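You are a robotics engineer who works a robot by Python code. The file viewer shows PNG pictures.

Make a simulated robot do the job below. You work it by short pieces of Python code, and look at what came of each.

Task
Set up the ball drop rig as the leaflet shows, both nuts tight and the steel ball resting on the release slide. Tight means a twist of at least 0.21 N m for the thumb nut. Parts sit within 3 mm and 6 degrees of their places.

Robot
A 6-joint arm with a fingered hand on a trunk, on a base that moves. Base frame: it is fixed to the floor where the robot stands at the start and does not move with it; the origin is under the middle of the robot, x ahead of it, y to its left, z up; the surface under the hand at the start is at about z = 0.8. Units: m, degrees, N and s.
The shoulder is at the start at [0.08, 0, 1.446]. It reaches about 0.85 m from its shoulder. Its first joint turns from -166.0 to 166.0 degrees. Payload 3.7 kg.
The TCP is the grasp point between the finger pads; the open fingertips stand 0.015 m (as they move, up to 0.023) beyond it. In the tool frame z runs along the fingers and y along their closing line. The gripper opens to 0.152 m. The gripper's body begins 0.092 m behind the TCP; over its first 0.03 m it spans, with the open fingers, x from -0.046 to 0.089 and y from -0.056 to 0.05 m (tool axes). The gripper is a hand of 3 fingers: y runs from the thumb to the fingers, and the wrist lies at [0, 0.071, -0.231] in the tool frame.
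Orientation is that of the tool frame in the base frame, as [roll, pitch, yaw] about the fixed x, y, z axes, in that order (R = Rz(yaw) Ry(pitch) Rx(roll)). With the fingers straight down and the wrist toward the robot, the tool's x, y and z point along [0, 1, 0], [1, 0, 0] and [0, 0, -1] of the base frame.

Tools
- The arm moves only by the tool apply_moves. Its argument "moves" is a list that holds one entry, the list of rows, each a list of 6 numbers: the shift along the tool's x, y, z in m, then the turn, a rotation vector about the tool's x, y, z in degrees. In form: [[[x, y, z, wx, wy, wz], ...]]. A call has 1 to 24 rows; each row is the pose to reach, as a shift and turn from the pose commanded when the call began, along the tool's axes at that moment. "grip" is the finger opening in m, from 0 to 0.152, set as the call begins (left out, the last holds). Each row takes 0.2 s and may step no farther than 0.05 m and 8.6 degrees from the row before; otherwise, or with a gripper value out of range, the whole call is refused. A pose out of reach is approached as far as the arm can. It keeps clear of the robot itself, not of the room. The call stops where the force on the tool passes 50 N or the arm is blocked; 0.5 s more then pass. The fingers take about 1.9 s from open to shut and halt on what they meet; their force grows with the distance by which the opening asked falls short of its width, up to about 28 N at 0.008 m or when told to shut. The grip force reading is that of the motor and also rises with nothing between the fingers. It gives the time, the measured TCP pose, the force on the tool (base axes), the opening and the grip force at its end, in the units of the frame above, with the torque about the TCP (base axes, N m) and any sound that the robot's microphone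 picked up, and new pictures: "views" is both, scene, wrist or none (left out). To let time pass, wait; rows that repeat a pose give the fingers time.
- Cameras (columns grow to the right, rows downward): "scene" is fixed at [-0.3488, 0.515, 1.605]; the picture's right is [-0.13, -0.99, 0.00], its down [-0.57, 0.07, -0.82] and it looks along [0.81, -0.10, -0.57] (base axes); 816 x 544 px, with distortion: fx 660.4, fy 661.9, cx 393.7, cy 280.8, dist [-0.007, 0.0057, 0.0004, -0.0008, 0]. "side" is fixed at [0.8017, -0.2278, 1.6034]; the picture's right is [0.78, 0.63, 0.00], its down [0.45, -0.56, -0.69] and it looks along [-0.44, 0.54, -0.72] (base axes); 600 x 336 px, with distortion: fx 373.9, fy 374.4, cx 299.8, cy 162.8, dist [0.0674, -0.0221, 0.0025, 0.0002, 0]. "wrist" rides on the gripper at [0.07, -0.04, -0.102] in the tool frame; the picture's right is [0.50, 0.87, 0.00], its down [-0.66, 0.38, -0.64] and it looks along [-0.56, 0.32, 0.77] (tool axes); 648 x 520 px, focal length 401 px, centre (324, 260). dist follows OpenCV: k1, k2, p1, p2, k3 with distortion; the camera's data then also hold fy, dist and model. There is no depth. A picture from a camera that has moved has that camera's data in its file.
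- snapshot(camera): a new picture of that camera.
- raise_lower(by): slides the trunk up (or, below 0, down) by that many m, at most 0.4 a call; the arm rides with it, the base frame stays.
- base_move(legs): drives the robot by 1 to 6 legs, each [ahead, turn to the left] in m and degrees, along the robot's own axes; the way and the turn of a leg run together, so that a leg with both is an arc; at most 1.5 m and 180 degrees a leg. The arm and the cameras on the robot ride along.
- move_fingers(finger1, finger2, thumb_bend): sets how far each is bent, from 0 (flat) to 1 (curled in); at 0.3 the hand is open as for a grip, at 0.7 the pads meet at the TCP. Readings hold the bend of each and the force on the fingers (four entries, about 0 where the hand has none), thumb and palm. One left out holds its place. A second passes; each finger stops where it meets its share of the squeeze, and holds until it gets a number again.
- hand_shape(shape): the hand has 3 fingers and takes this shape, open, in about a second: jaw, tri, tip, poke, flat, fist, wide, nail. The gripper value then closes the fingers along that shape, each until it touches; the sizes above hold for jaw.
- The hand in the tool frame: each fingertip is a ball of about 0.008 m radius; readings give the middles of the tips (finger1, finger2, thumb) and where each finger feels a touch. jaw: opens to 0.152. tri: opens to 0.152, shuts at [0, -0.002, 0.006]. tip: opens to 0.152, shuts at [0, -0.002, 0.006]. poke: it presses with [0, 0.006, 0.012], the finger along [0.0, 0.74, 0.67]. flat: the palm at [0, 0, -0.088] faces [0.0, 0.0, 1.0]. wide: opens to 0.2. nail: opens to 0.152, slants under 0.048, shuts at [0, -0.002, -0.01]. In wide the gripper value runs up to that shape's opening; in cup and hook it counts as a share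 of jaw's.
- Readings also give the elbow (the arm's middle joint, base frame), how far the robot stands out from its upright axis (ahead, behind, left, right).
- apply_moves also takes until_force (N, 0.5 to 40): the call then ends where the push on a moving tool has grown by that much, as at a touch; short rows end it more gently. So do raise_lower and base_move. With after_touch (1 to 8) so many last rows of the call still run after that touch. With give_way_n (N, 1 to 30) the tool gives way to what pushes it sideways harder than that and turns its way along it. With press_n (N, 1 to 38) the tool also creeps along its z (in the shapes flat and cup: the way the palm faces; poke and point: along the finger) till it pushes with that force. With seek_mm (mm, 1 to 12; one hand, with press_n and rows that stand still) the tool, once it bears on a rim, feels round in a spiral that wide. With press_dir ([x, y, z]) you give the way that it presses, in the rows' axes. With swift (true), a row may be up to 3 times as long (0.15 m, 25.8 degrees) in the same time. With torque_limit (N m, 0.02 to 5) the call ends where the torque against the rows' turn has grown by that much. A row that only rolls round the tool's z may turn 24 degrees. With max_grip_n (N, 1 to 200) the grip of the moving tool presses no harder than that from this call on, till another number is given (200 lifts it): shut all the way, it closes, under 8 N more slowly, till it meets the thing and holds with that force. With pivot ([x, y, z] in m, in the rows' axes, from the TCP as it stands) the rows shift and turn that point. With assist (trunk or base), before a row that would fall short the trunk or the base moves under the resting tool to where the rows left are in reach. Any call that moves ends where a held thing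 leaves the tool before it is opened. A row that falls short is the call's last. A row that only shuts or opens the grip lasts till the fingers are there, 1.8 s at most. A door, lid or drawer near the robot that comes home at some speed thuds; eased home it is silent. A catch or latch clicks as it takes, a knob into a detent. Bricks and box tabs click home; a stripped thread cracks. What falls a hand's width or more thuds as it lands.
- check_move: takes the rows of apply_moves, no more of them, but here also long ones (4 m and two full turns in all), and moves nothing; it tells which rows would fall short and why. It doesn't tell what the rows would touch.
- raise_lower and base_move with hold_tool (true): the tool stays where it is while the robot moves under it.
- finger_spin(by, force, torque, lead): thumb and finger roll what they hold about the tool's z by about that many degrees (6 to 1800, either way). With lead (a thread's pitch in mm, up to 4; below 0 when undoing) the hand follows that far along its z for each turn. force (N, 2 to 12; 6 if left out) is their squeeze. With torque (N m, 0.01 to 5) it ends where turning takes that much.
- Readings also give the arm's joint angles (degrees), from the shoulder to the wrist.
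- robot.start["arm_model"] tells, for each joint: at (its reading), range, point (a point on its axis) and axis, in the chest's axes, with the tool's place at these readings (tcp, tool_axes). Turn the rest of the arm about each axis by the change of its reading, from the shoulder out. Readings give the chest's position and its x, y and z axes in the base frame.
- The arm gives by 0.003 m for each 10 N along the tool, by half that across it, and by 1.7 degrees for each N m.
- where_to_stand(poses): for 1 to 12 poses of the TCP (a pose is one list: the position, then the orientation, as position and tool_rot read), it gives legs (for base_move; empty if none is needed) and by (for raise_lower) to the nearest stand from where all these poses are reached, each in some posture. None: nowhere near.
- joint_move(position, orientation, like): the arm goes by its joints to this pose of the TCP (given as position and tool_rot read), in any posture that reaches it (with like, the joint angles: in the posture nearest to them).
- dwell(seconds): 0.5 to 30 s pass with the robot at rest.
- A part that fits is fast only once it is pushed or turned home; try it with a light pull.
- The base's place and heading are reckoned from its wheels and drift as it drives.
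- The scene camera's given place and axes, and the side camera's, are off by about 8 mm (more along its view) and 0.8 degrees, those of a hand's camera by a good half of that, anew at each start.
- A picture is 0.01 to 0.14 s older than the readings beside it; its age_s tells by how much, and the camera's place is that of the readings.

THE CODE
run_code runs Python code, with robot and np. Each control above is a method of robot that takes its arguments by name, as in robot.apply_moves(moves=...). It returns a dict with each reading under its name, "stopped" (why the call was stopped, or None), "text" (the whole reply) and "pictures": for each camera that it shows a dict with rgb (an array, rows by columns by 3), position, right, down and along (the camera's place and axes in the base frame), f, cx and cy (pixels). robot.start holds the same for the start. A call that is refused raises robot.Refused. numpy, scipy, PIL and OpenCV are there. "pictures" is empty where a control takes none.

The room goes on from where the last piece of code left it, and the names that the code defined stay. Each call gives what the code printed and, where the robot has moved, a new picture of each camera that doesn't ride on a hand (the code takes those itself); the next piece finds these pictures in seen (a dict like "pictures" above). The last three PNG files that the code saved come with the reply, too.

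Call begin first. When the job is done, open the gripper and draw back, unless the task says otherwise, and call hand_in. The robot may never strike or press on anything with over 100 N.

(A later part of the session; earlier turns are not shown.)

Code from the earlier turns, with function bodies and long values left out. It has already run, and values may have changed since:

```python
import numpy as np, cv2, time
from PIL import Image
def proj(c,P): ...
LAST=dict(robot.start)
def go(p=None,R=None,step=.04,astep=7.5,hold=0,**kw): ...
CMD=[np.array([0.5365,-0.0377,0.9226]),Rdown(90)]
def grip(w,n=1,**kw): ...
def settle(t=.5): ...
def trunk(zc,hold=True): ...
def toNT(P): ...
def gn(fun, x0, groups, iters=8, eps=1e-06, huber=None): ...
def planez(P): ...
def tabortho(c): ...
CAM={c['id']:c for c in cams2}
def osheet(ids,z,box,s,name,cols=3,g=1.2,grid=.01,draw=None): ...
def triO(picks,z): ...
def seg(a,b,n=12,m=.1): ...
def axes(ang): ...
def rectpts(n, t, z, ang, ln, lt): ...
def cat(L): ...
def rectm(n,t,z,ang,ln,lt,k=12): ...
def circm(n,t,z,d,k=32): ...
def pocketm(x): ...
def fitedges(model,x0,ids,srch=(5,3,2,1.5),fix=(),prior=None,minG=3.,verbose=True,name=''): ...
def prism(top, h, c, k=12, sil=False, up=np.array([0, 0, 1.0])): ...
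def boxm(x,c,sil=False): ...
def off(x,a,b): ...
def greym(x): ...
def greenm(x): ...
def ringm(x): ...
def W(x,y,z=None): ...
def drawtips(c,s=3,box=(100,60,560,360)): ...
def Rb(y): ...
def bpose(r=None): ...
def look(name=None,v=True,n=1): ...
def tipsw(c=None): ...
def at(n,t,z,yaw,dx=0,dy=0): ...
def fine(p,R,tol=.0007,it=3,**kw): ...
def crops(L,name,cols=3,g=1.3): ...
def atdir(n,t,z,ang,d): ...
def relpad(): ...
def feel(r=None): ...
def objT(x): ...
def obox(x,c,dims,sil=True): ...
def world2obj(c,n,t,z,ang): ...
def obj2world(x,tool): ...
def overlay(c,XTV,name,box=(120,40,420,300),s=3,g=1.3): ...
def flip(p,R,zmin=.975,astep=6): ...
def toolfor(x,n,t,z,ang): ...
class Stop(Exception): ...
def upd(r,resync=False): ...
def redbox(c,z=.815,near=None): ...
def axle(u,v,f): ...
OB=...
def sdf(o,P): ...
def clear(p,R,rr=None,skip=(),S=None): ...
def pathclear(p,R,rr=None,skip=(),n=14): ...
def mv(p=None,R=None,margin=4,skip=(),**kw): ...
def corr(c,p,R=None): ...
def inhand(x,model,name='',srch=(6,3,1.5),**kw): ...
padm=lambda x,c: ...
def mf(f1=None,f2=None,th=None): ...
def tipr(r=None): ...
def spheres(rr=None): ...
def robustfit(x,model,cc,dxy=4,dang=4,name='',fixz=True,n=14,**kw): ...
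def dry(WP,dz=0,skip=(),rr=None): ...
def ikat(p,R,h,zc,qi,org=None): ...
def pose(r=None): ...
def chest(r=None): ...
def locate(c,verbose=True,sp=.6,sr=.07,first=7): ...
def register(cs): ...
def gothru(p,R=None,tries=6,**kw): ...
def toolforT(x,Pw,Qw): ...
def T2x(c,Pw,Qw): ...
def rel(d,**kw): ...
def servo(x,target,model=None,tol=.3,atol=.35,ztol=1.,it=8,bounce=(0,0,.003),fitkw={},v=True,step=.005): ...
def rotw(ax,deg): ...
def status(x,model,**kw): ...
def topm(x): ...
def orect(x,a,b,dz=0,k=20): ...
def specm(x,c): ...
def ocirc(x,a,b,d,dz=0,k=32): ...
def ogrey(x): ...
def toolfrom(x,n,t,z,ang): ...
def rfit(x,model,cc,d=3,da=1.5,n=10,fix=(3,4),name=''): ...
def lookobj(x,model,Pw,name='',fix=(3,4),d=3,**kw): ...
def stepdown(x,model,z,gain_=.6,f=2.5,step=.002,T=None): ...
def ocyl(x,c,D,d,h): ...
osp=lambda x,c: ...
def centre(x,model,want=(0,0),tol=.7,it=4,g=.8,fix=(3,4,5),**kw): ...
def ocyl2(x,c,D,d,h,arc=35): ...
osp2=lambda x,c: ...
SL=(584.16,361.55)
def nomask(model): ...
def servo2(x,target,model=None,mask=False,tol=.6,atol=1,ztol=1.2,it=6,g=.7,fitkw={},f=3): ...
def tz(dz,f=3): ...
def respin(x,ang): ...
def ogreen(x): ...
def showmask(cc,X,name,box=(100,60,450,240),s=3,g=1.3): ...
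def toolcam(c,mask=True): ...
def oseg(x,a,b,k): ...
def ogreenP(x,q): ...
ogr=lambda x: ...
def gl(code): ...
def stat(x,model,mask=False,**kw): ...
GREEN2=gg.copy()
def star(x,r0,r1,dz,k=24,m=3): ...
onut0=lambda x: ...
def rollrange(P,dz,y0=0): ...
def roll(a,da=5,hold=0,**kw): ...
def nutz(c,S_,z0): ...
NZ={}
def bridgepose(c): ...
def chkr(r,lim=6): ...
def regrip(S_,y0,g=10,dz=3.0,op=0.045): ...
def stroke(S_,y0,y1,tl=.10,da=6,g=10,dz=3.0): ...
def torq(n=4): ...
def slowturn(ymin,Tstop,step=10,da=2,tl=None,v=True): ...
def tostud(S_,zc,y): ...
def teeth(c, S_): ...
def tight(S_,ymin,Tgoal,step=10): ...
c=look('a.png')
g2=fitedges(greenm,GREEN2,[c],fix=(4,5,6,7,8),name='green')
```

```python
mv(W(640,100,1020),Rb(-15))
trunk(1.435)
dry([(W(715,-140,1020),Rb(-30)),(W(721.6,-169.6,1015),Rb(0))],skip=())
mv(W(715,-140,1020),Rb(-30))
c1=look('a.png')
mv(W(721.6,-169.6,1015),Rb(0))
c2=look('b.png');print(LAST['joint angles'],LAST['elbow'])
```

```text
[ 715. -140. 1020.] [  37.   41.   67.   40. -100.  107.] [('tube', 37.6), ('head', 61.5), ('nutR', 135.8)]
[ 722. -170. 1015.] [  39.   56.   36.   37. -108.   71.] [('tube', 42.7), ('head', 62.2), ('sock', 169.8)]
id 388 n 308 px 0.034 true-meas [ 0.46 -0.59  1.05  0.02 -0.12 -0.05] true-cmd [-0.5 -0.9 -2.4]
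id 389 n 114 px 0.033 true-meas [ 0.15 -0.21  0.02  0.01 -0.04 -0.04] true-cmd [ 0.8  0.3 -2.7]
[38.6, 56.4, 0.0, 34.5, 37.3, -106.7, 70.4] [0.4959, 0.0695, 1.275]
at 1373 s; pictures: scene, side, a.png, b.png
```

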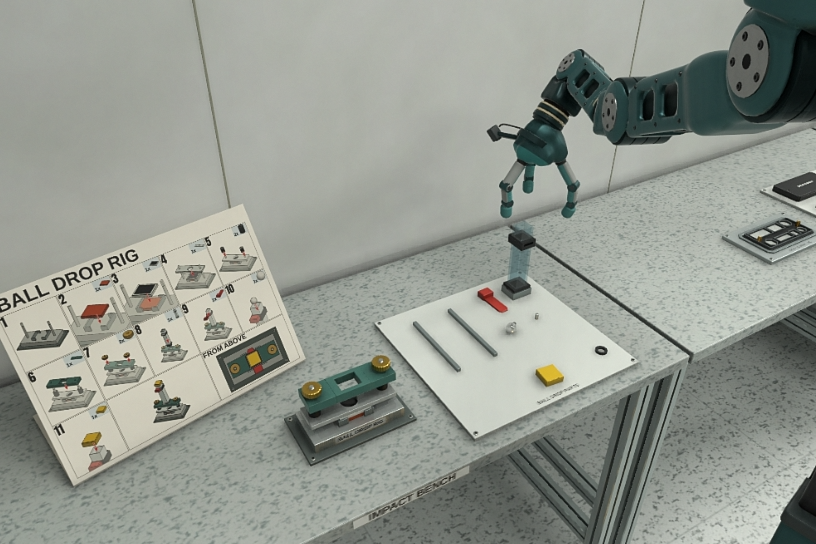

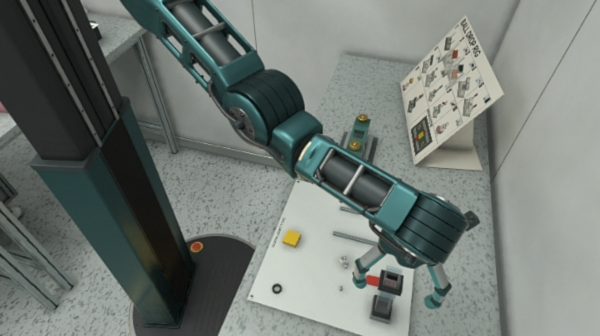

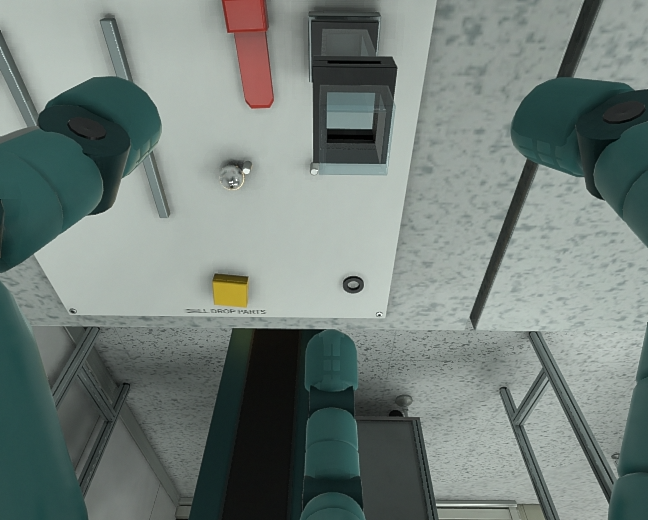

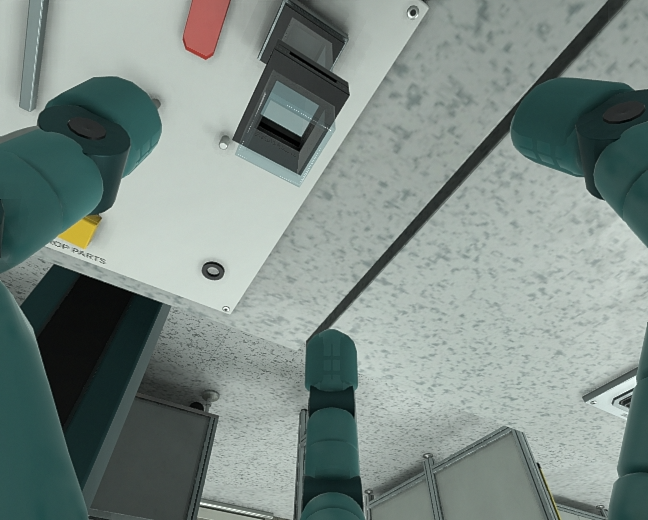

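```python
def boxe(x,c,a,b,ztop,h,k=14,top=True,bot=True,vert=True):
    # edges of a box in the object's frame with visibility
    p,R=objT(x) if len(x)==6 else x
    cs=[p+R@np.array([sa*a/2,sb*b/2,ztop])/1000 for sa,sb in((1,1),(-1,1),(-1,-1),(1,-1),(1,1))];up=R[:,2];cen=np.mean(cs[:-1],0);L=[];V=[];vis=[]
    for a_,b_ in zip(cs[:-1],cs[1:]):
        nr=np.cross(b_-a_,up);nr*=np.sign(nr@(a_-cen));nr/=np.linalg.norm(nr);v=(c['position']-a_)@nr/np.linalg.norm(c['position']-a_);vis.append(v)
        if top: L.append(seg(a_,b_,k));V+=[(v<0) or v>.15]*k
        if bot: L.append(seg(a_-up*h/1000,b_-up*h/1000,k));V+=[v>0]*k
    if vert:
        for i in range(4):
            L.append(seg(cs[i],cs[i]-up*h/1000,k//2));V+=[vis[i]*vis[i-1]<0]*(k//2)
    X,T=cat(L);return X,T,np.array(V)
def cat3(L): return tuple(np.concatenate([l[i] for l in L]) for i in range(3))
def wobj(n,t,z,ang):
    u,v=axes(ang);return W(n,t,z),np.c_[u,v,[0,0,1.]]
def hidden(X,c,pR,a,b,ztop,h,m=.6):
    # points hidden behind a box
    p,R=pR;o=R.T@(c['position']-p)*1000;d=(X-p)@R*1000-o;lo=np.array([-a/2-m,-b/2-m,ztop-h-m]);hi=np.array([a/2+m,b/2+m,ztop+m])
    t1=(lo-o)/d;t2=(hi-o)/d;tn=np.minimum(t1,t2).max(1);tf=np.maximum(t1,t2).min(1);return (tn<tf)&(tn<1)
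def tubem(pR,c,d):
    H=boxe(pR,c,d[0],d[1],0,d[2]);Fl=list(boxe(pR,c,d[3],d[4],-d[5],d[6],vert=False,bot=False))
    Fl[2]=Fl[2]&~hidden(Fl[0],c,pR,d[0],d[1],0,d[2],1.5)
    Tp=boxe(pR,c,d[7],d[7],d[8],1,bot=False,vert=False)
    return cat3([H,Fl,Tp])
TD=np.array([41.8,33.9,16.8,35.9,42.1,111.9,5,28,23.8])
v=fitedges(lambda v,c:tubem(wobj(*v[:4]),c,v[4:]),np.r_[721.6,-149.3,942.8,-.37,TD],[c1,c2],srch=(2.5,2,1.5),fix=(10,),name='tube',prior=[1,1,1,1]+[.7]*9)
a_=overlay(c1,tubem(wobj(*v[:4]),c1,v[4:]),None,box=(290,0,130,190),s=5,g=1.5);b_=overlay(c2,tubem(wobj(*v[:4]),c2,v[4:]),None,box=(225,0,135,190),s=5,g=1.5)
Image.fromarray(np.hstack([a_,b_])).save('b.png')
```

```text
tube [ 720.5  -149.49  939.63   -0.31   42.88   34.49   16.17   35.58   42.59  113.47    5.     28.59   24.61] n [160, 156] med px 0.15
at 1373 s; pictures: b.png
```

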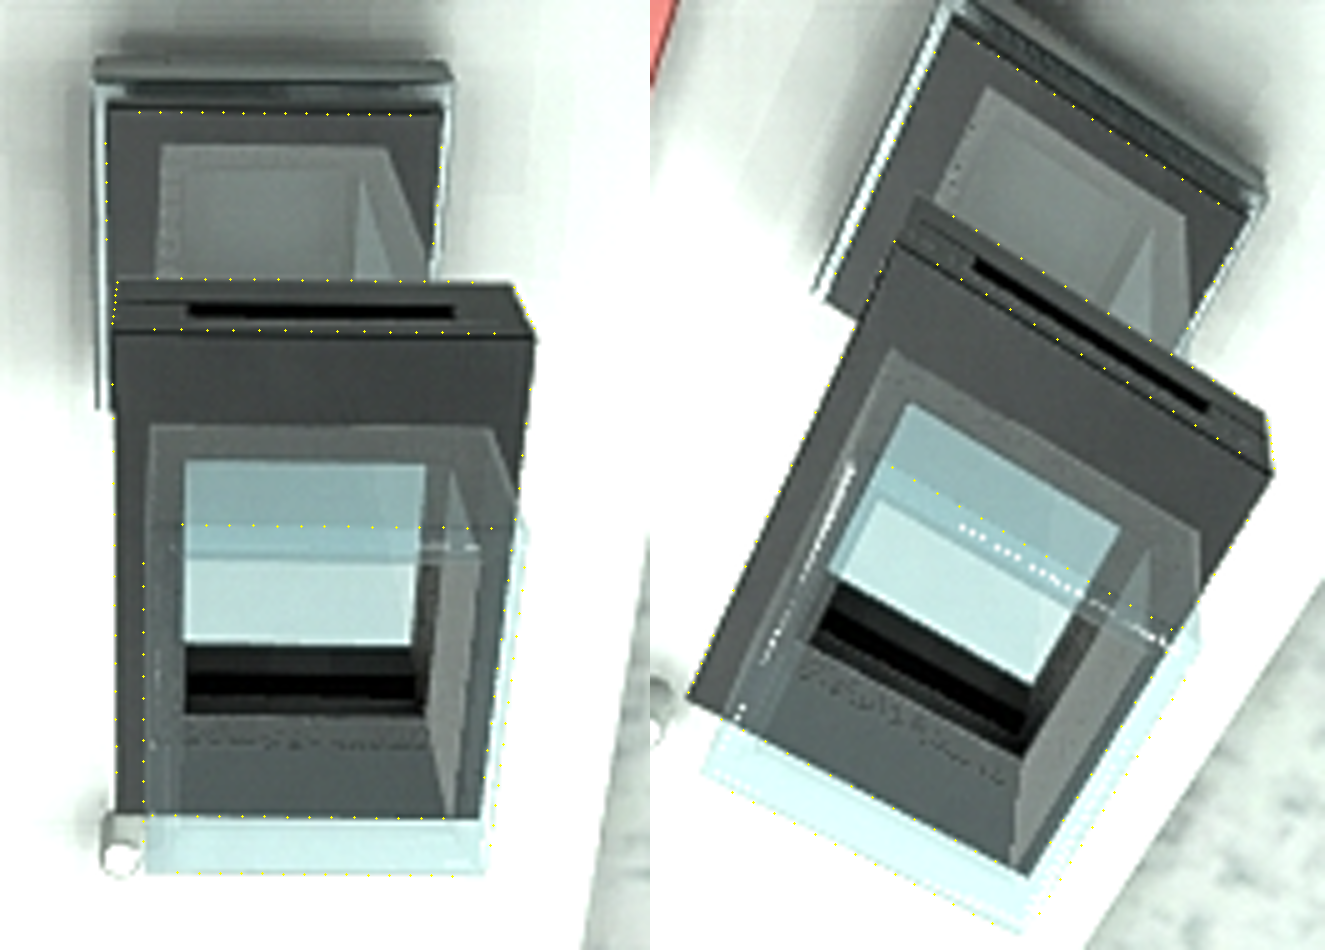

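```python
ids=[]
for i,k in CAM.items():
    if k.get('nm',0)<25: continue
    P=np.array([W(721.6,-149.3,940),W(721.6,-149.3,830)]);d_=(P-k['position'])@k['along']
    if d_.min()<.05 or d_[0]>.42: continue
    u=proj(k,P)
    if (u[0]>20).all() and u[0,0]<628 and u[0,1]<500: ids.append(i);print(i,k['nm'],np.round(toNT(k['position'])*1000),np.round(u).tolist())
```

```text
388 308 [ 787. -138. 1115.] [[351.0, 116.0], [343.0, 53.0]]
389 114 [ 784. -131. 1110.] [[289.0, 116.0], [301.0, 51.0]]
at 1373 s; pictures: none, as the robot has not moved
```

```python
ids=[]
for i,k in CAM.items():
    P=np.array([W(721.6,-149.3,940),W(721.6,-149.3,830)]);d_=(P-k['position'])@k['along']
    if d_.min()<.05 or d_[0]>.45: continue
    u=proj(k,P)
    if (u[0]>20).all() and u[0,0]<628 and u[0,1]<500: ids.append(i);print(i,k.get('nm'),np.round(toNT(k['position'])*1000),np.round(u).tolist())
ims=[]
for i in ids[:12]:
    k=CAM[i];u=proj(k,np.array([W(721.6,-149.3,890)]))[0];x0_=int(np.clip(u[0]-90,0,648-180));y0_=int(np.clip(u[1]-110,0,520-220))
    im=overlay(k,tubem(wobj(721.6,-149.3,942.8,-.37),k,TD),None,box=(x0_,y0_,180,220),s=2,g=1.3);cv2.putText(im,str(i),(5,25),0,.8,(255,0,0),2);ims.append(im)
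while len(ims)%4: ims.append(ims[0]*0)
Image.fromarray(np.vstack([np.hstack(ims[i:i+4]) for i in range(0,len(ims),4)])).save('b.png')
```

```text
0 None [ 561. -319. 1155.] [[269.0, 305.0], [281.0, 224.0]]
1 None [ 547. -178. 1161.] [[86.0, 156.0], [148.0, 95.0]]
17 None [ 494. -192. 1045.] [[46.0, 407.0], [129.0, 263.0]]
19 None [ 496. -218. 1127.] [[117.0, 298.0], [167.0, 208.0]]
20 None [ 574. -206. 1128.] [[204.0, 236.0], [237.0, 153.0]]
21 None [ 627. -252. 1116.] [[194.0, 218.0], [232.0, 134.0]]
388 308 [ 787. -138. 1115.] [[351.0, 116.0], [343.0, 53.0]]
389 114 [ 784. -131. 1110.] [[289.0, 116.0], [301.0, 51.0]]
at 1373 s; pictures: b.png
```

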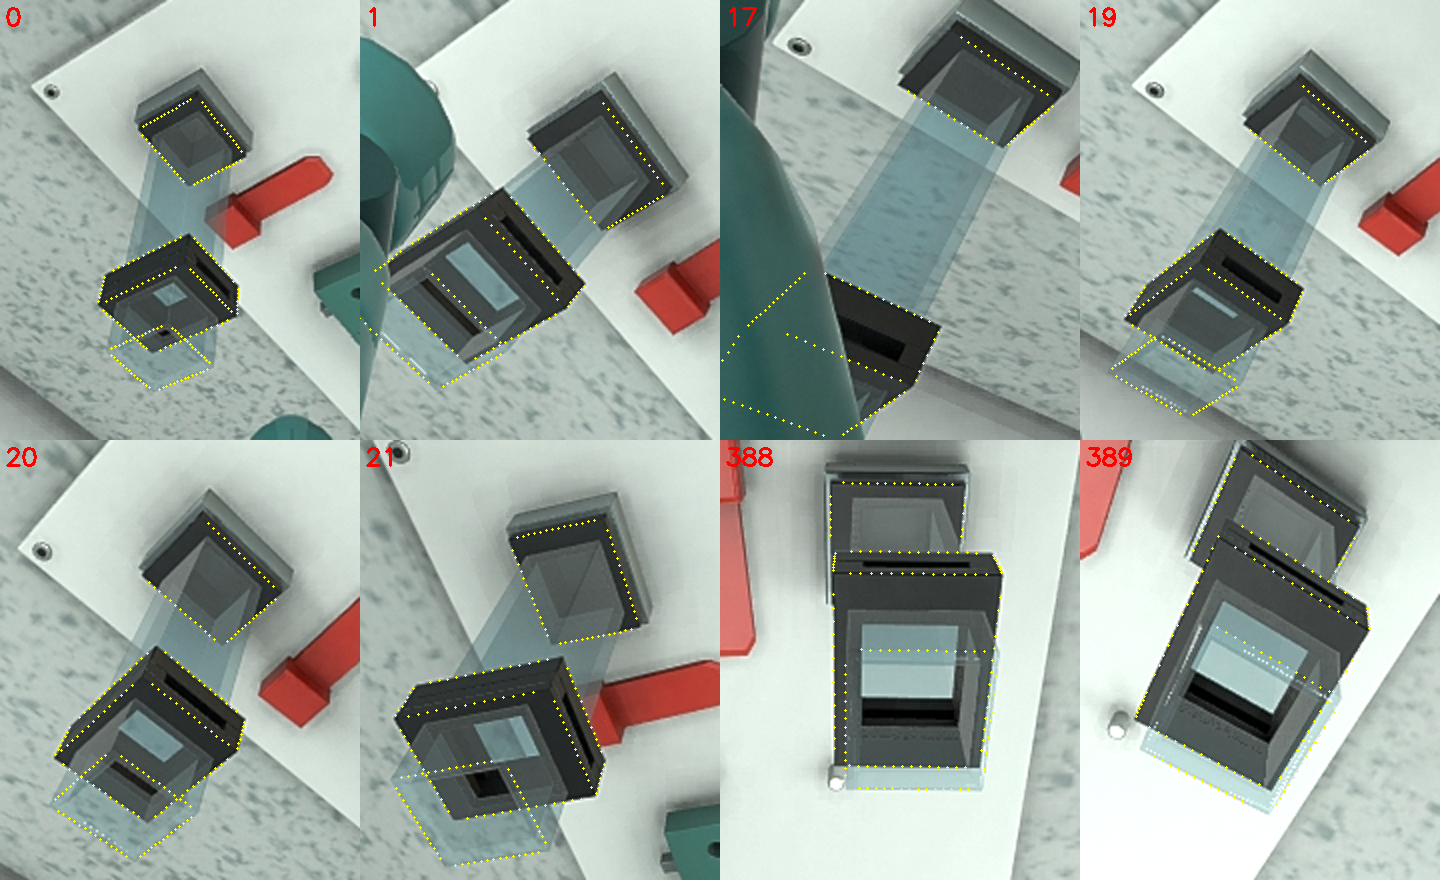

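```python
v=fitedges(lambda v,c:tubem(wobj(*v[:4]),c,v[4:]),np.r_[721.6,-149.3,942.8,-.37,TD],[0,19,20,21,388,389],srch=(2,1.5),fix=(10,),name='tube',prior=[1,1,1,1]+[.7]*9)
TUBE=v[:4].copy();TD=v[4:].copy()
def faceimg(c,pR,a,brange,zrange,s=14,g=3.5):
    p,R=pR;bb,zz=np.meshgrid(np.arange(brange[0],brange[1],(1 if brange[1]>brange[0] else -1)/s),np.arange(zrange[1],zrange[0],-1/s))
    P=p+np.c_[np.full(bb.size,a),bb.ravel(),zz.ravel()]@R.T/1000;u=proj(c,P).astype(np.float32)
    im=cv2.remap(c['rgb'],u[:,0].reshape(bb.shape),u[:,1].reshape(bb.shape),cv2.INTER_CUBIC);im=np.ascontiguousarray(np.clip(im*g,0,255).astype(np.uint8))
    for z_ in range(int(zrange[0]),int(zrange[1])+1,2): y_=int((zrange[1]-z_)*s);cv2.line(im,(0,y_),(10,y_),(255,0,0),1);cv2.putText(im,str(z_),(12,y_+4),0,.4,(255,0,0),1)
    for b_ in range(-20,21,5): x_=int(abs(b_-brange[0])*s);cv2.line(im,(x_,0),(x_,10),(255,0,0),1);cv2.putText(im,str(b_),(x_-8,22),0,.4,(255,0,0),1)
    return im
pR=wobj(*TUBE)
L=[faceimg(CAM[i],pR,-TD[0]/2,(22,-22),(-20,3)) for i in (17,19,20,1)]+[faceimg(CAM[i],pR,TD[0]/2,(22,-22),(-20,3),g=2.2) for i in (388,389)]
Image.fromarray(np.vstack([np.hstack(L[i:i+2]) for i in (0,2,4)])).save('b.png')
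```

```text
tube [ 721.56 -149.24  942.66   -0.23   42.03   33.99   16.46   35.73   41.84  111.58    5.     28.32   23.99] n [176, 186, 187, 196, 160, 156] med px 0.17
at 1373 s; pictures: b.png
```

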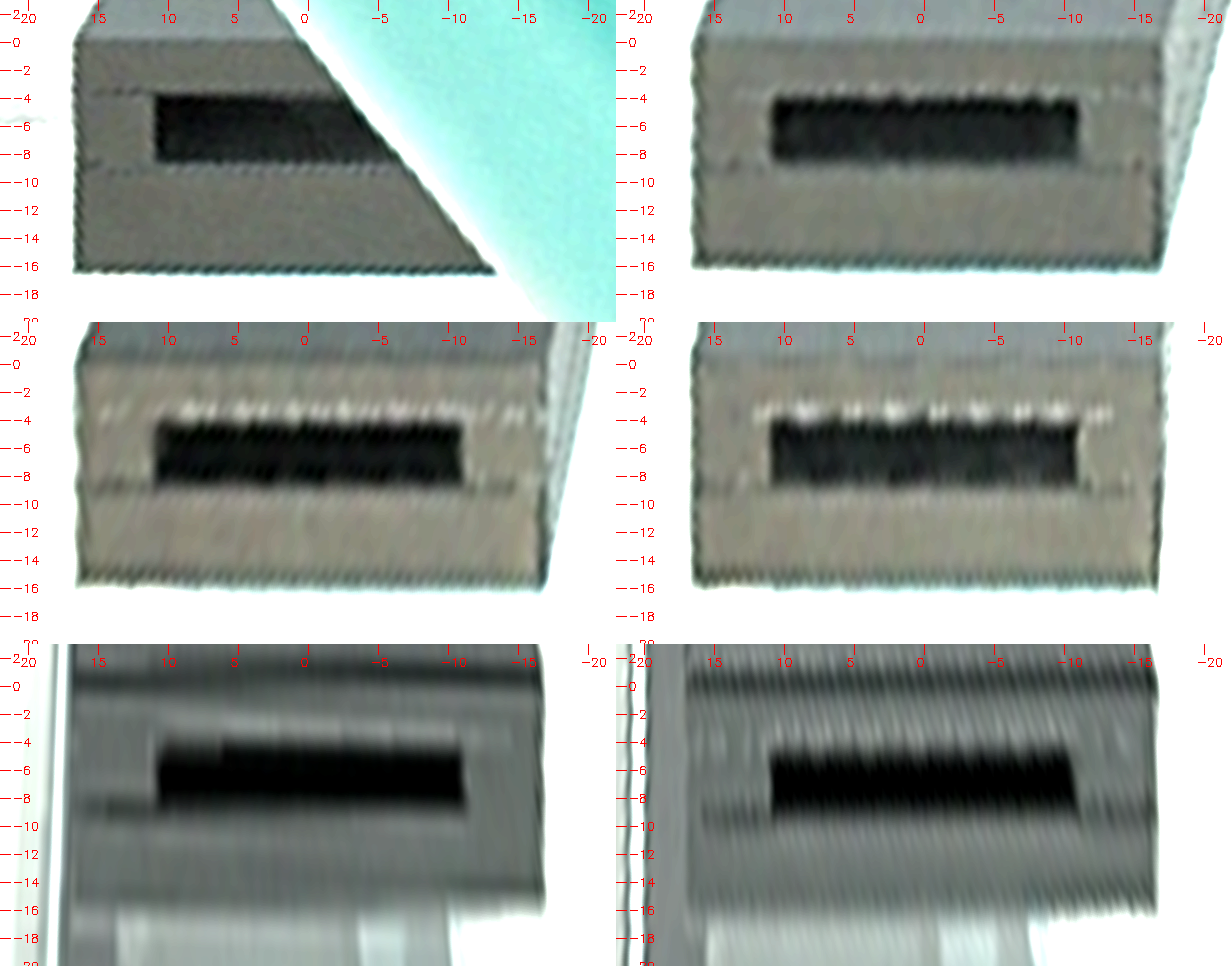

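```python
mf(0.62,0.62,0.47);settle();print(tipr())
upd(robot.apply_moves(moves=[[[0]*6]],max_grip_n=24))
c=look();p,R=corr(c,W(721.56,-167.5,1010),Rb(-.25));go(p,R)
tz(-35,4)
c=look();print(np.round(toNT(c['tool'][0])*1000,1),np.round(tipsw(c),1))
print(clear(c['tool'][0]-[0,0,.034],c['tool'][1]))
x=world2obj(c,*TUBE);cc=toolcam(c)
otube=lambda x,c: tubem(x,c,TD)
showmask(cc,otube(x,cc),'b.png',box=(150,0,350,330),g=1.5)
```

```text
(array([22.9, 24.6, 51.9]), array([7.2, 6.5, 5.5]))
id 390 n 153 px 0.033 true-meas [ 0.26 -0.27  0.05  0.02 -0.05 -0.06] true-cmd [ 0.9  0.2 -2.6]
tz -35 [ 722.9 -168.1  975.8] [ 720.7 -167.4  977.6] [-0.2, -0.5, 0.1]
id 391 n 129 px 0.037 true-meas [-0.17 -0.7   0.04 -0.02 -0.02  0.01] true-cmd [ 2.  -0.5 -1.9]
[ 722.4 -168.6  975.7] [[ 741.4 -180.7  969.7]
 [ 700.9 -180.7  969.3]
 [ 722.6 -116.7  970.4]]
[('head', 4.2), ('tube', 9.1), ('sock', 95.4), ('slide', 105.7)]
Traceback (most recent call last):
  File "code171", line 10, in <module>
    showmask(cc,otube(x,cc),'b.png',box=(150,0,350,330),g=1.5)
                ~~~~~^^^^^^
  File "code171", line 9, in <lambda>
    otube=lambda x,c: tubem(x,c,TD)
                      ~~~~~^^^^^^^^
  File "code167", line 23, in tubem
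    Fl[2]=Fl[2]&~hidden(Fl[0],c,pR,d[0],d[1],0,d[2],1.5)
                 ~~~~~~^^^^^^^^^^^^^^^^^^^^^^^^^^^^^^^^^
  File "code167", line 19, in hidden
    p,R=pR;o=R.T@(c['position']-p)*1000;d=(X-p)@R*1000-o;lo=np.array([-a/2-m,-b/2-m,ztop-h-m]);hi=np.array([a/2+m,b/2+m,ztop+m])
    ^^^
ValueError: too many values to unpack (expected 2)
at 1379 s; pictures: scene, side
```

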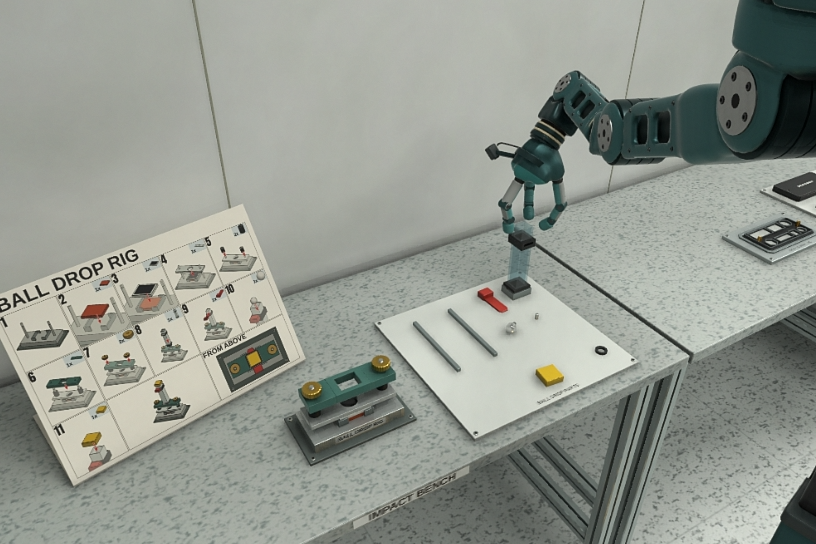

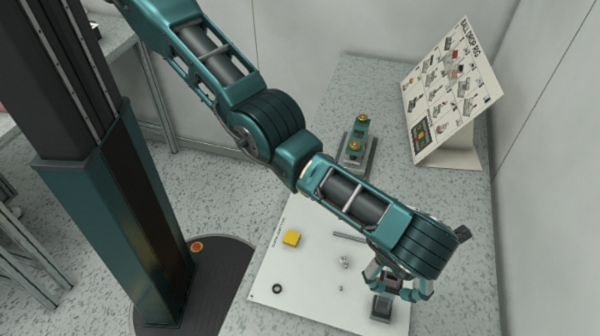

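```python
otube=lambda x,c: tubem(objT(x),c,TD)
r=tz(-34.7,3);feel()
c=look();print(np.round(toNT(c['tool'][0])*1000,1),np.round(tipsw(c),1))
x=world2obj(c,*TUBE);cc=toolcam(c);print(np.round(x,2))
y=fitedges(otube,x,[cc],srch=(2.5,1.5),name='fit');print(np.round(obj2world(y,c['tool']),2))
showmask(cc,otube(y,cc),'b.png',box=(150,40,350,330),g=1.5)
```

```text
tz -34.7 [ 722.7 -168.1  941.2] [ 720.7 -167.4  942.9] [-0.5, -0.2, -0.6]
t 1382.1 bp [ 722.7 -168.1  941.2] -0.1 F [-0.5, -0.2, -0.6] T [0.0, 0.03, 0.0] open 0.0524 gf 0.0 ff [0.1, 0.0, 0.0, 0.1] 
   tips [[19.1, 12.1, 5.9], [-21.4, 12.1, 6.5], [0.2, -51.9, 5.5]] touch None  
id 392 n 66 px 0.042 true-meas [-0.11 -0.86  0.12 -0.04  0.05  0.02] true-cmd [ 1.9 -0.7 -1.7]
[ 722.1 -168.8  941.2] [[ 741.2 -180.9  935.2]
 [ 700.7 -180.9  934.8]
 [ 722.4 -116.9  935.9]]
[ -0.6  -19.56  -1.37  -0.18   0.36   0.16]
fit [ -0.35 -19.52  -1.55  -0.14   0.12   0.2 ] n [153] med px 0.11
[ 721.81 -149.28  942.84   -0.27    0.24   -0.04]
at 1383 s; pictures: scene, side, b.png
```

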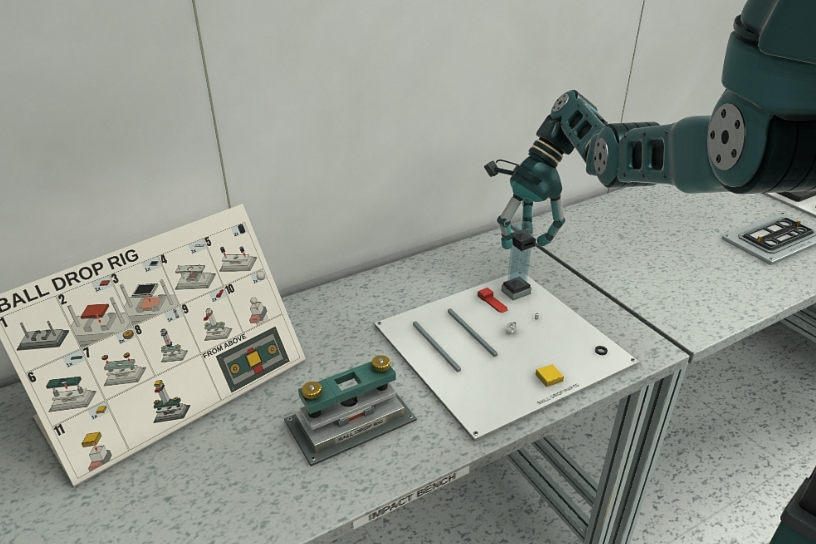

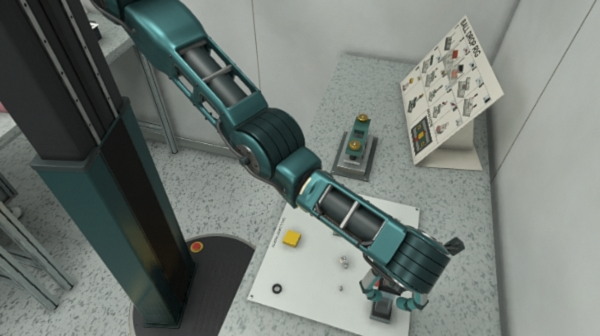

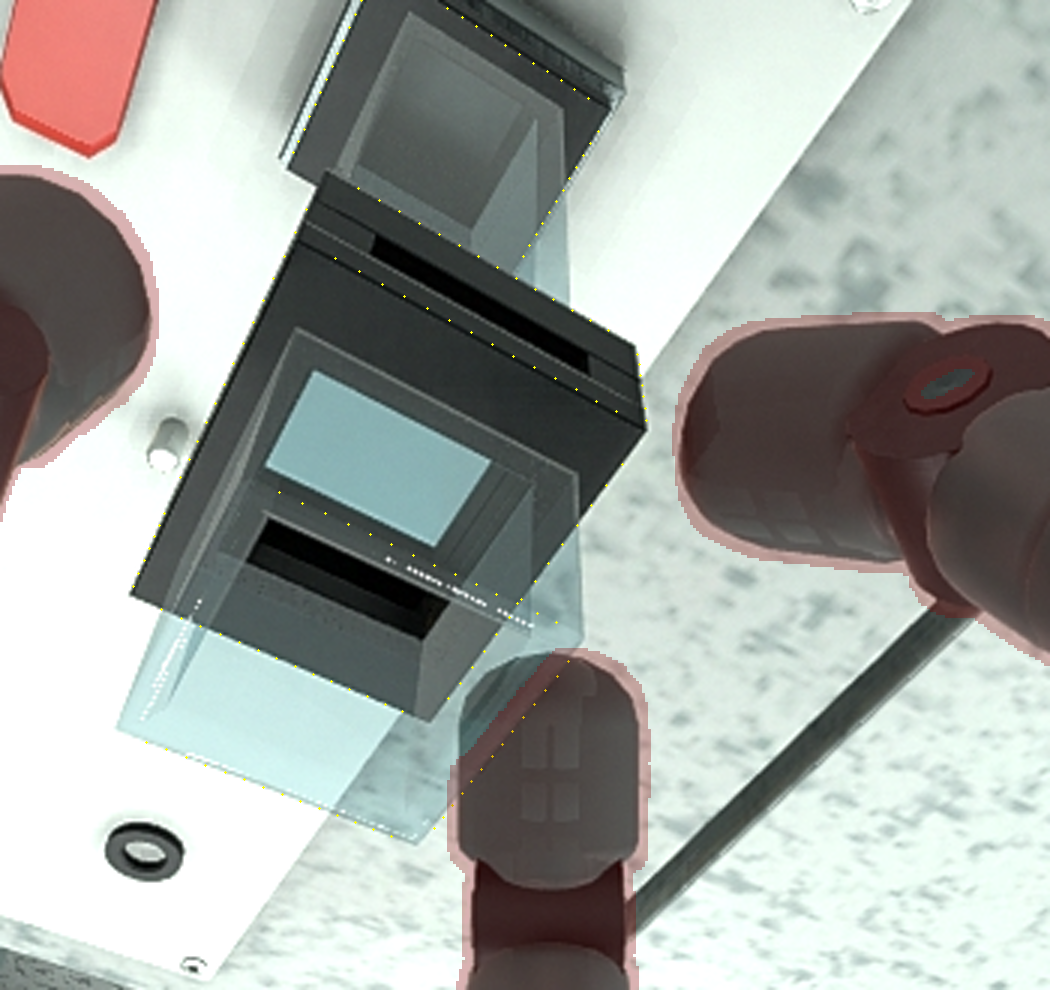

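```python
r=go(CMD[0]+W(-.3,5,0),until_force=2,step=.002)
c=look(v=False);tw=tipsw(c);print(np.round(tw,1),LAST['finger forces'])
gap=-166.25-7.3-tw[:2,1].mean();print('gap',gap)
if gap>.5: r=go(CMD[0]+W(0,gap,0),until_force=2,step=.002)
c=look(v=False);print(np.round(tipsw(c),1));feel()
mf(None,None,0.53);settle();feel()
mf(None,None,0.66);settle();feel()
c=look();cc=toolcam(c);x=rfit(world2obj(c,*TUBE),otube,cc,fix=(),d=1.5,da=1,n=5,name='grip');print(np.round(obj2world(x,c['tool']),2))
showmask(cc,otube(x,cc),'b.png',box=(150,20,350,330),g=1.5)
```

```text
[[ 740.6 -175.3  934.9]
 [ 700.1 -175.3  934.6]
 [ 721.8 -111.3  935.6]] [0.0, 0.0, 0.1, 0.0, 0.0, 0.1]
gap 1.739328971048053
[[ 741.3 -174.8  935.2]
 [ 700.8 -174.8  934.9]
 [ 722.5 -110.8  936. ]]
t 1385.3 bp [ 723.5 -163.   941.8] -0.1 F [-0.11, 0.05, 0.11] T [-0.03, -0.02, 0.01] open 0.0524 gf 0.0 ff [0.1, 0.0, 0.0, 0.0] 
   tips [[19.1, 12.1, 5.9], [-21.4, 12.1, 6.5], [0.2, -51.9, 5.5]] touch None  
t 1386.7 bp [ 723.4 -163.   941.7] -0.1 F [0.19, 0.02, 0.3] T [0.02, 0.0, 0.02] open 0.0413 gf 0.0 ff [0.1, 0.0, 0.0, 0.0] 
   tips [[19.1, 12.1, 5.9], [-21.4, 12.1, 6.5], [-0.1, -40.6, 5.9]] touch None  
t 1388.3 bp [ 721.5 -159.2  943.1] 0.0 F [-0.39, 2.08, 2.23] T [0.23, 0.14, 0.01] open 0.0351 gf 13.1 ff [6.3, 6.0, 14.2, 0.1] 
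   tips [[20.9, 12.2, 6.2], [-21.5, 12.1, 6.7], [-0.2, -32.8, 10.8]] touch [[0.0198, 0.0066, 0.0061], [-0.0208, 0.0052, 0.006], [0.0005, -0.0275, 0.0112]]  
id 395 n 70 px 0.053 true-meas [ 1.19 -1.65 -0.58 -0.04 -0.09 -0.02] true-cmd [ 1.7 -0.  -0.4]
grip [ -0.55 -10.57  -0.33  -0.51   0.23   0.27] inl 108
[ 721.36 -150.75  942.98   -0.27   -0.     -0.22]
at 1389 s; pictures: scene, side, b.png
```

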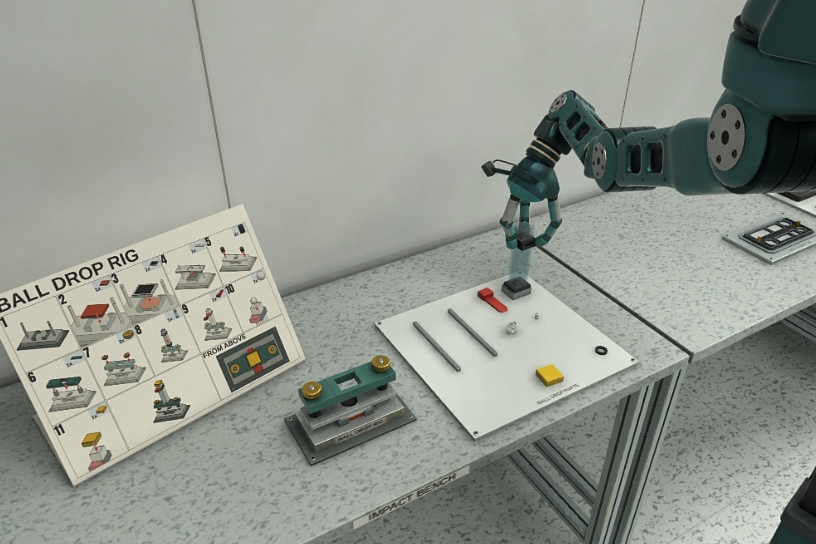

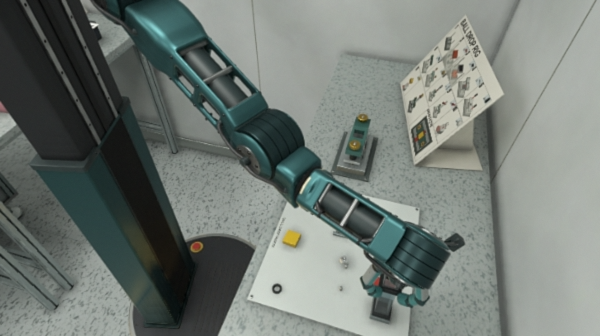

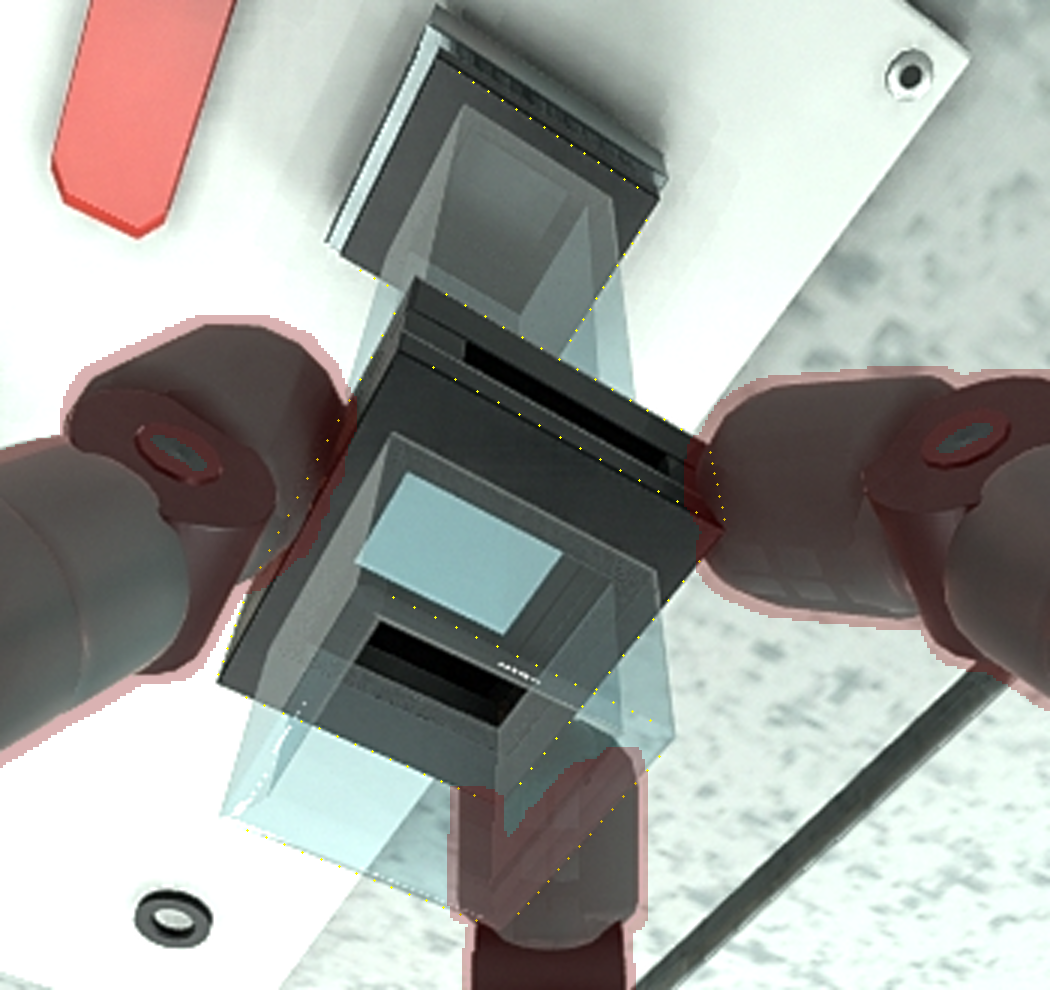

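```python
mf(None,None,0.47);settle();feel()
r=go(CMD[0]+W(0,-7.5,0),step=.003);feel()
mf(0.655,0.655,None);settle()
c=look(v=False);tw=tipsw(c);print(np.round(tw,1),tipr())
y=rfit(world2obj(c,*TUBE),otube,toolcam(c),fix=(),d=1.5,da=1,n=5,name='free');o=obj2world(y,c['tool']);print(np.round(o,2))
for k in range(3):
    gap=o[1]-17-6.6-tw[:2,1].mean();dn=o[0]-tw[:2,0].mean();dz=934.5-tw[:2,2].mean();print('gap',round(gap,1),round(dn,1),round(dz,1))
    if gap<.7 and abs(dn)<1.2: break
    r=go(CMD[0]+W(dn*.7,gap*.85,dz*.7),until_force=2,step=.002)
    c=look(v=False);tw=tipsw(c)
feel()
```

```text
t 1390.4 bp [ 720.9 -162.4  942.2] -0.1 F [-0.01, 0.01, -0.06] T [0.02, -0.01, 0.0] open 0.0604 gf 0.1 ff [0.1, 0.0, 0.0, 0.0] 
   tips [[20.5, 12.3, 6.4], [-20.6, 11.6, 5.8], [0.9, -61.3, 7.4]] touch None  
t 1391.5 bp [ 721.3 -168.   941.5] -0.1 F [0.6, 0.6, 0.6] T [-0.02, 0.0, -0.03] open 0.053 gf 0.1 ff [0.0, 0.0, 0.0, 0.0] 
   tips [[20.5, 12.3, 6.4], [-20.6, 11.6, 5.8], [0.5, -52.6, 5.8]] touch None  
[[ 736.9 -179.4  934.4]
 [ 705.1 -179.5  934.8]
 [ 720.6 -117.2  935.3]] (array([18. , 19.1, 52.7]), array([6.6, 6.4, 6. ]))
free [  0.18 -19.74  -1.4   -0.14   0.13   0.11] inl 144
[ 721.82 -150.15  942.57   -0.19    0.21    0.01]
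gap 5.7 0.9 -0.1
gap 1.6 0.2 0.9
gap -0.4 -0.1 0.1
t 1396.0 bp [ 722.5 -162.8  939.8] -0.1 F [-0.11, -0.33, 0.0] T [0.03, 0.01, -0.03] open 0.0484 gf 0.0 ff [0.0, 0.0, 0.0, 0.1] 
   tips [[15.3, 9.5, 6.6], [-16.5, 9.7, 6.4], [-1.0, -52.7, 6.0]] touch None
at 1396 s; pictures: scene, side
```

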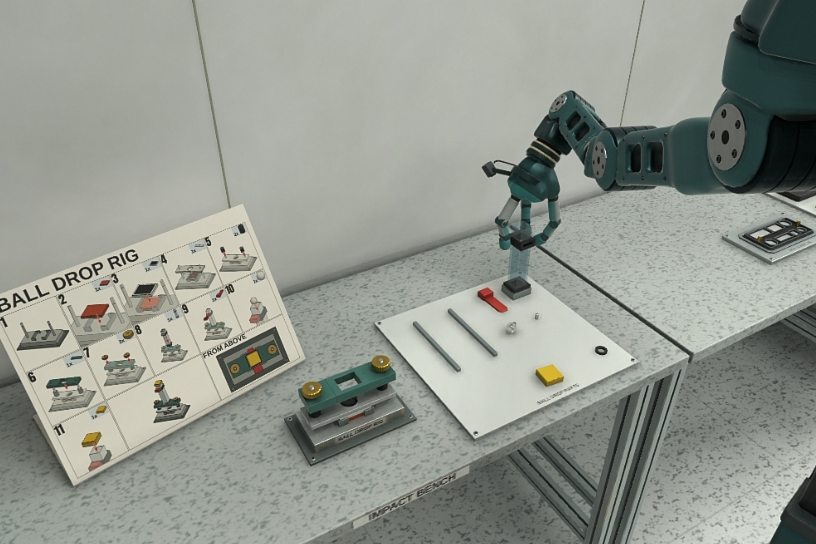

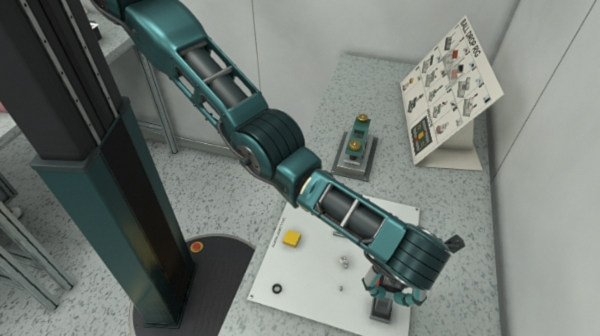

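```python
upd(robot.apply_moves(moves=[[[0]*6]],max_grip_n=9))
mf(None,None,0.54);settle();feel()
mf(None,None,0.60);settle();feel()
c=look();cc=toolcam(c);x=rfit(world2obj(c,*o[:4]),otube,cc,fix=(),d=1.5,da=1,n=5,name='grip');print(np.round(obj2world(x,c['tool']),2))
showmask(cc,otube(x,cc),'b.png',box=(150,20,350,330),g=1.5)
```

```text
t 1398.0 bp [ 722.6 -162.8  939.7] 0.0 F [-0.38, 0.07, 0.28] T [-0.01, 0.0, 0.01] open 0.0354 gf 2.1 ff [1.0, 1.6, 2.4, 0.0] 
   tips [[15.9, 8.8, 6.0], [-15.1, 9.7, 7.4], [0.0, -39.6, 6.2]] touch [[0.0171, 0.0014, 0.0065], [-0.0144, 0.0027, 0.0065], [-0.0004, -0.0318, 0.0061]]  
t 1399.4 bp [ 723.4 -162.7  941.8] -0.1 F [-0.21, 0.17, 1.81] T [0.06, 0.06, 0.01] open 0.0344 gf 5.2 ff [2.3, 2.4, 5.0, 0.1] 
   tips [[15.9, 8.8, 6.0], [-15.6, 9.1, 6.9], [0.1, -38.3, 8.5]] touch [[0.016, 0.0023, 0.0069], [-0.0157, 0.0016, 0.0069], [-0.0001, -0.0322, 0.0086]]  
id 399 n 79 px 0.057 true-meas [-0.67 -1.17 -0.08 -0.06  0.08  0.01] true-cmd [ 1.7 -1.  -1.8]
grip [ -0.42 -14.65  -1.1   -0.27   0.33  -0.15] inl 110
[ 721.95 -148.84  942.89    0.08    0.07   -0.01]
at 1400 s; pictures: scene, side, b.png
```

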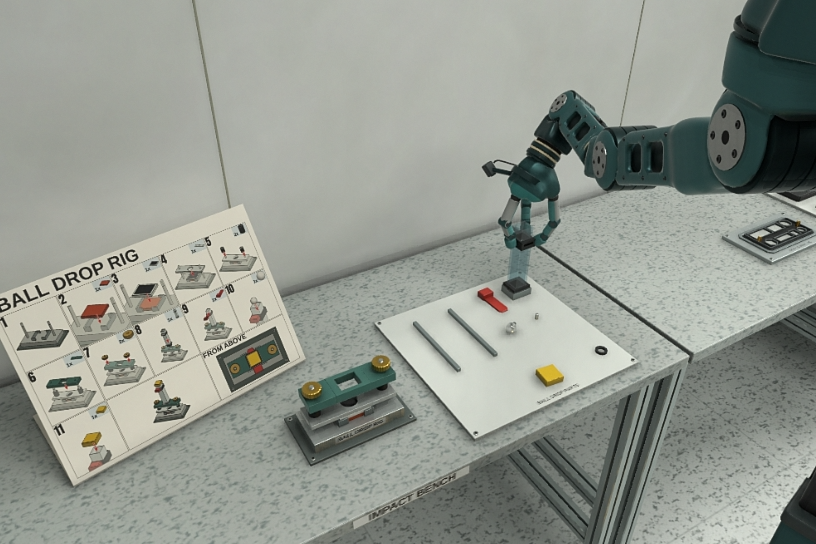

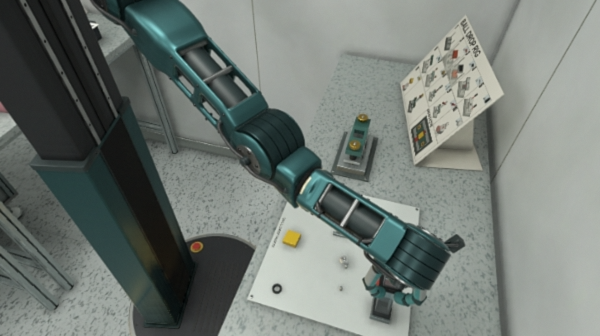

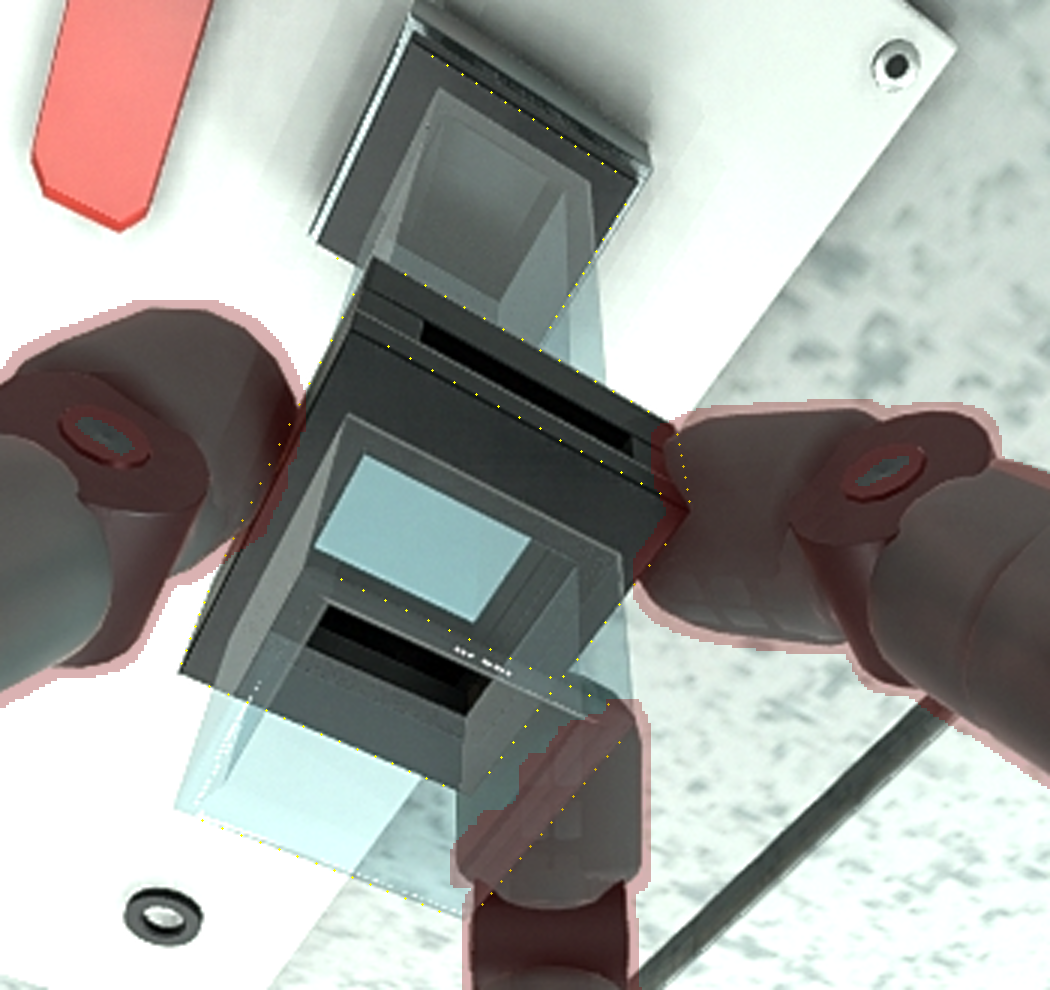

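```python
r=tz(7,6);x=stat(x,otube,True)
assert not r['stopped']
r=tz(20,6);settle();c=look();cc=toolcam(c);x=rfit(x,otube,cc,fix=(),d=1.5,da=1,n=5,name='lift');print(np.round(obj2world(x,c['tool']),2));feel()
showmask(cc,otube(x,cc),'b.png',box=(150,0,350,330),g=1.5)
```

```text
tz 7 [ 722.8 -163.9  947.8] [ 721.1 -161.9  950.5] [-0.1, 1.1, -0.2]
at [ 721.83 -148.98  948.07    0.06   -0.16    0.53] nm 101 F [0.08, 0.15, -0.27] [2.2, 2.0, 4.5] x [ -0.5 -14.8  -0.4  -0.7   0.5  -0.2]
tz 20 [ 722.1 -162.1  967.2] [ 721.1 -161.9  970.5] [1.2, -0.2, 0.0]
id 401 n 122 px 0.043 true-meas [ 1.11 -1.42  0.9  -0.02 -0.03 -0.08] true-cmd [ 2.  -1.2 -2.3]
lift [ -0.61 -14.97  -0.38  -2.11   1.5   -0.37] inl 99
[ 721.92 -148.84  968.62    0.31   -1.21    1.95]
t 1404.3 bp [ 722.  -162.1  967.3] 0.0 F [0.19, 0.36, -0.72] T [-0.02, 0.0, -0.02] open 0.0344 gf 4.5 ff [2.0, 2.1, 4.4, 0.0] 
   tips [[15.0, 8.6, 6.2], [-15.6, 9.1, 6.9], [-0.4, -38.2, 8.8]] touch [[0.0147, 0.0029, 0.007], [-0.0165, 0.0014, 0.0068], [0.0003, -0.0321, 0.0084]]
at 1404 s; pictures: scene, side, b.png
```

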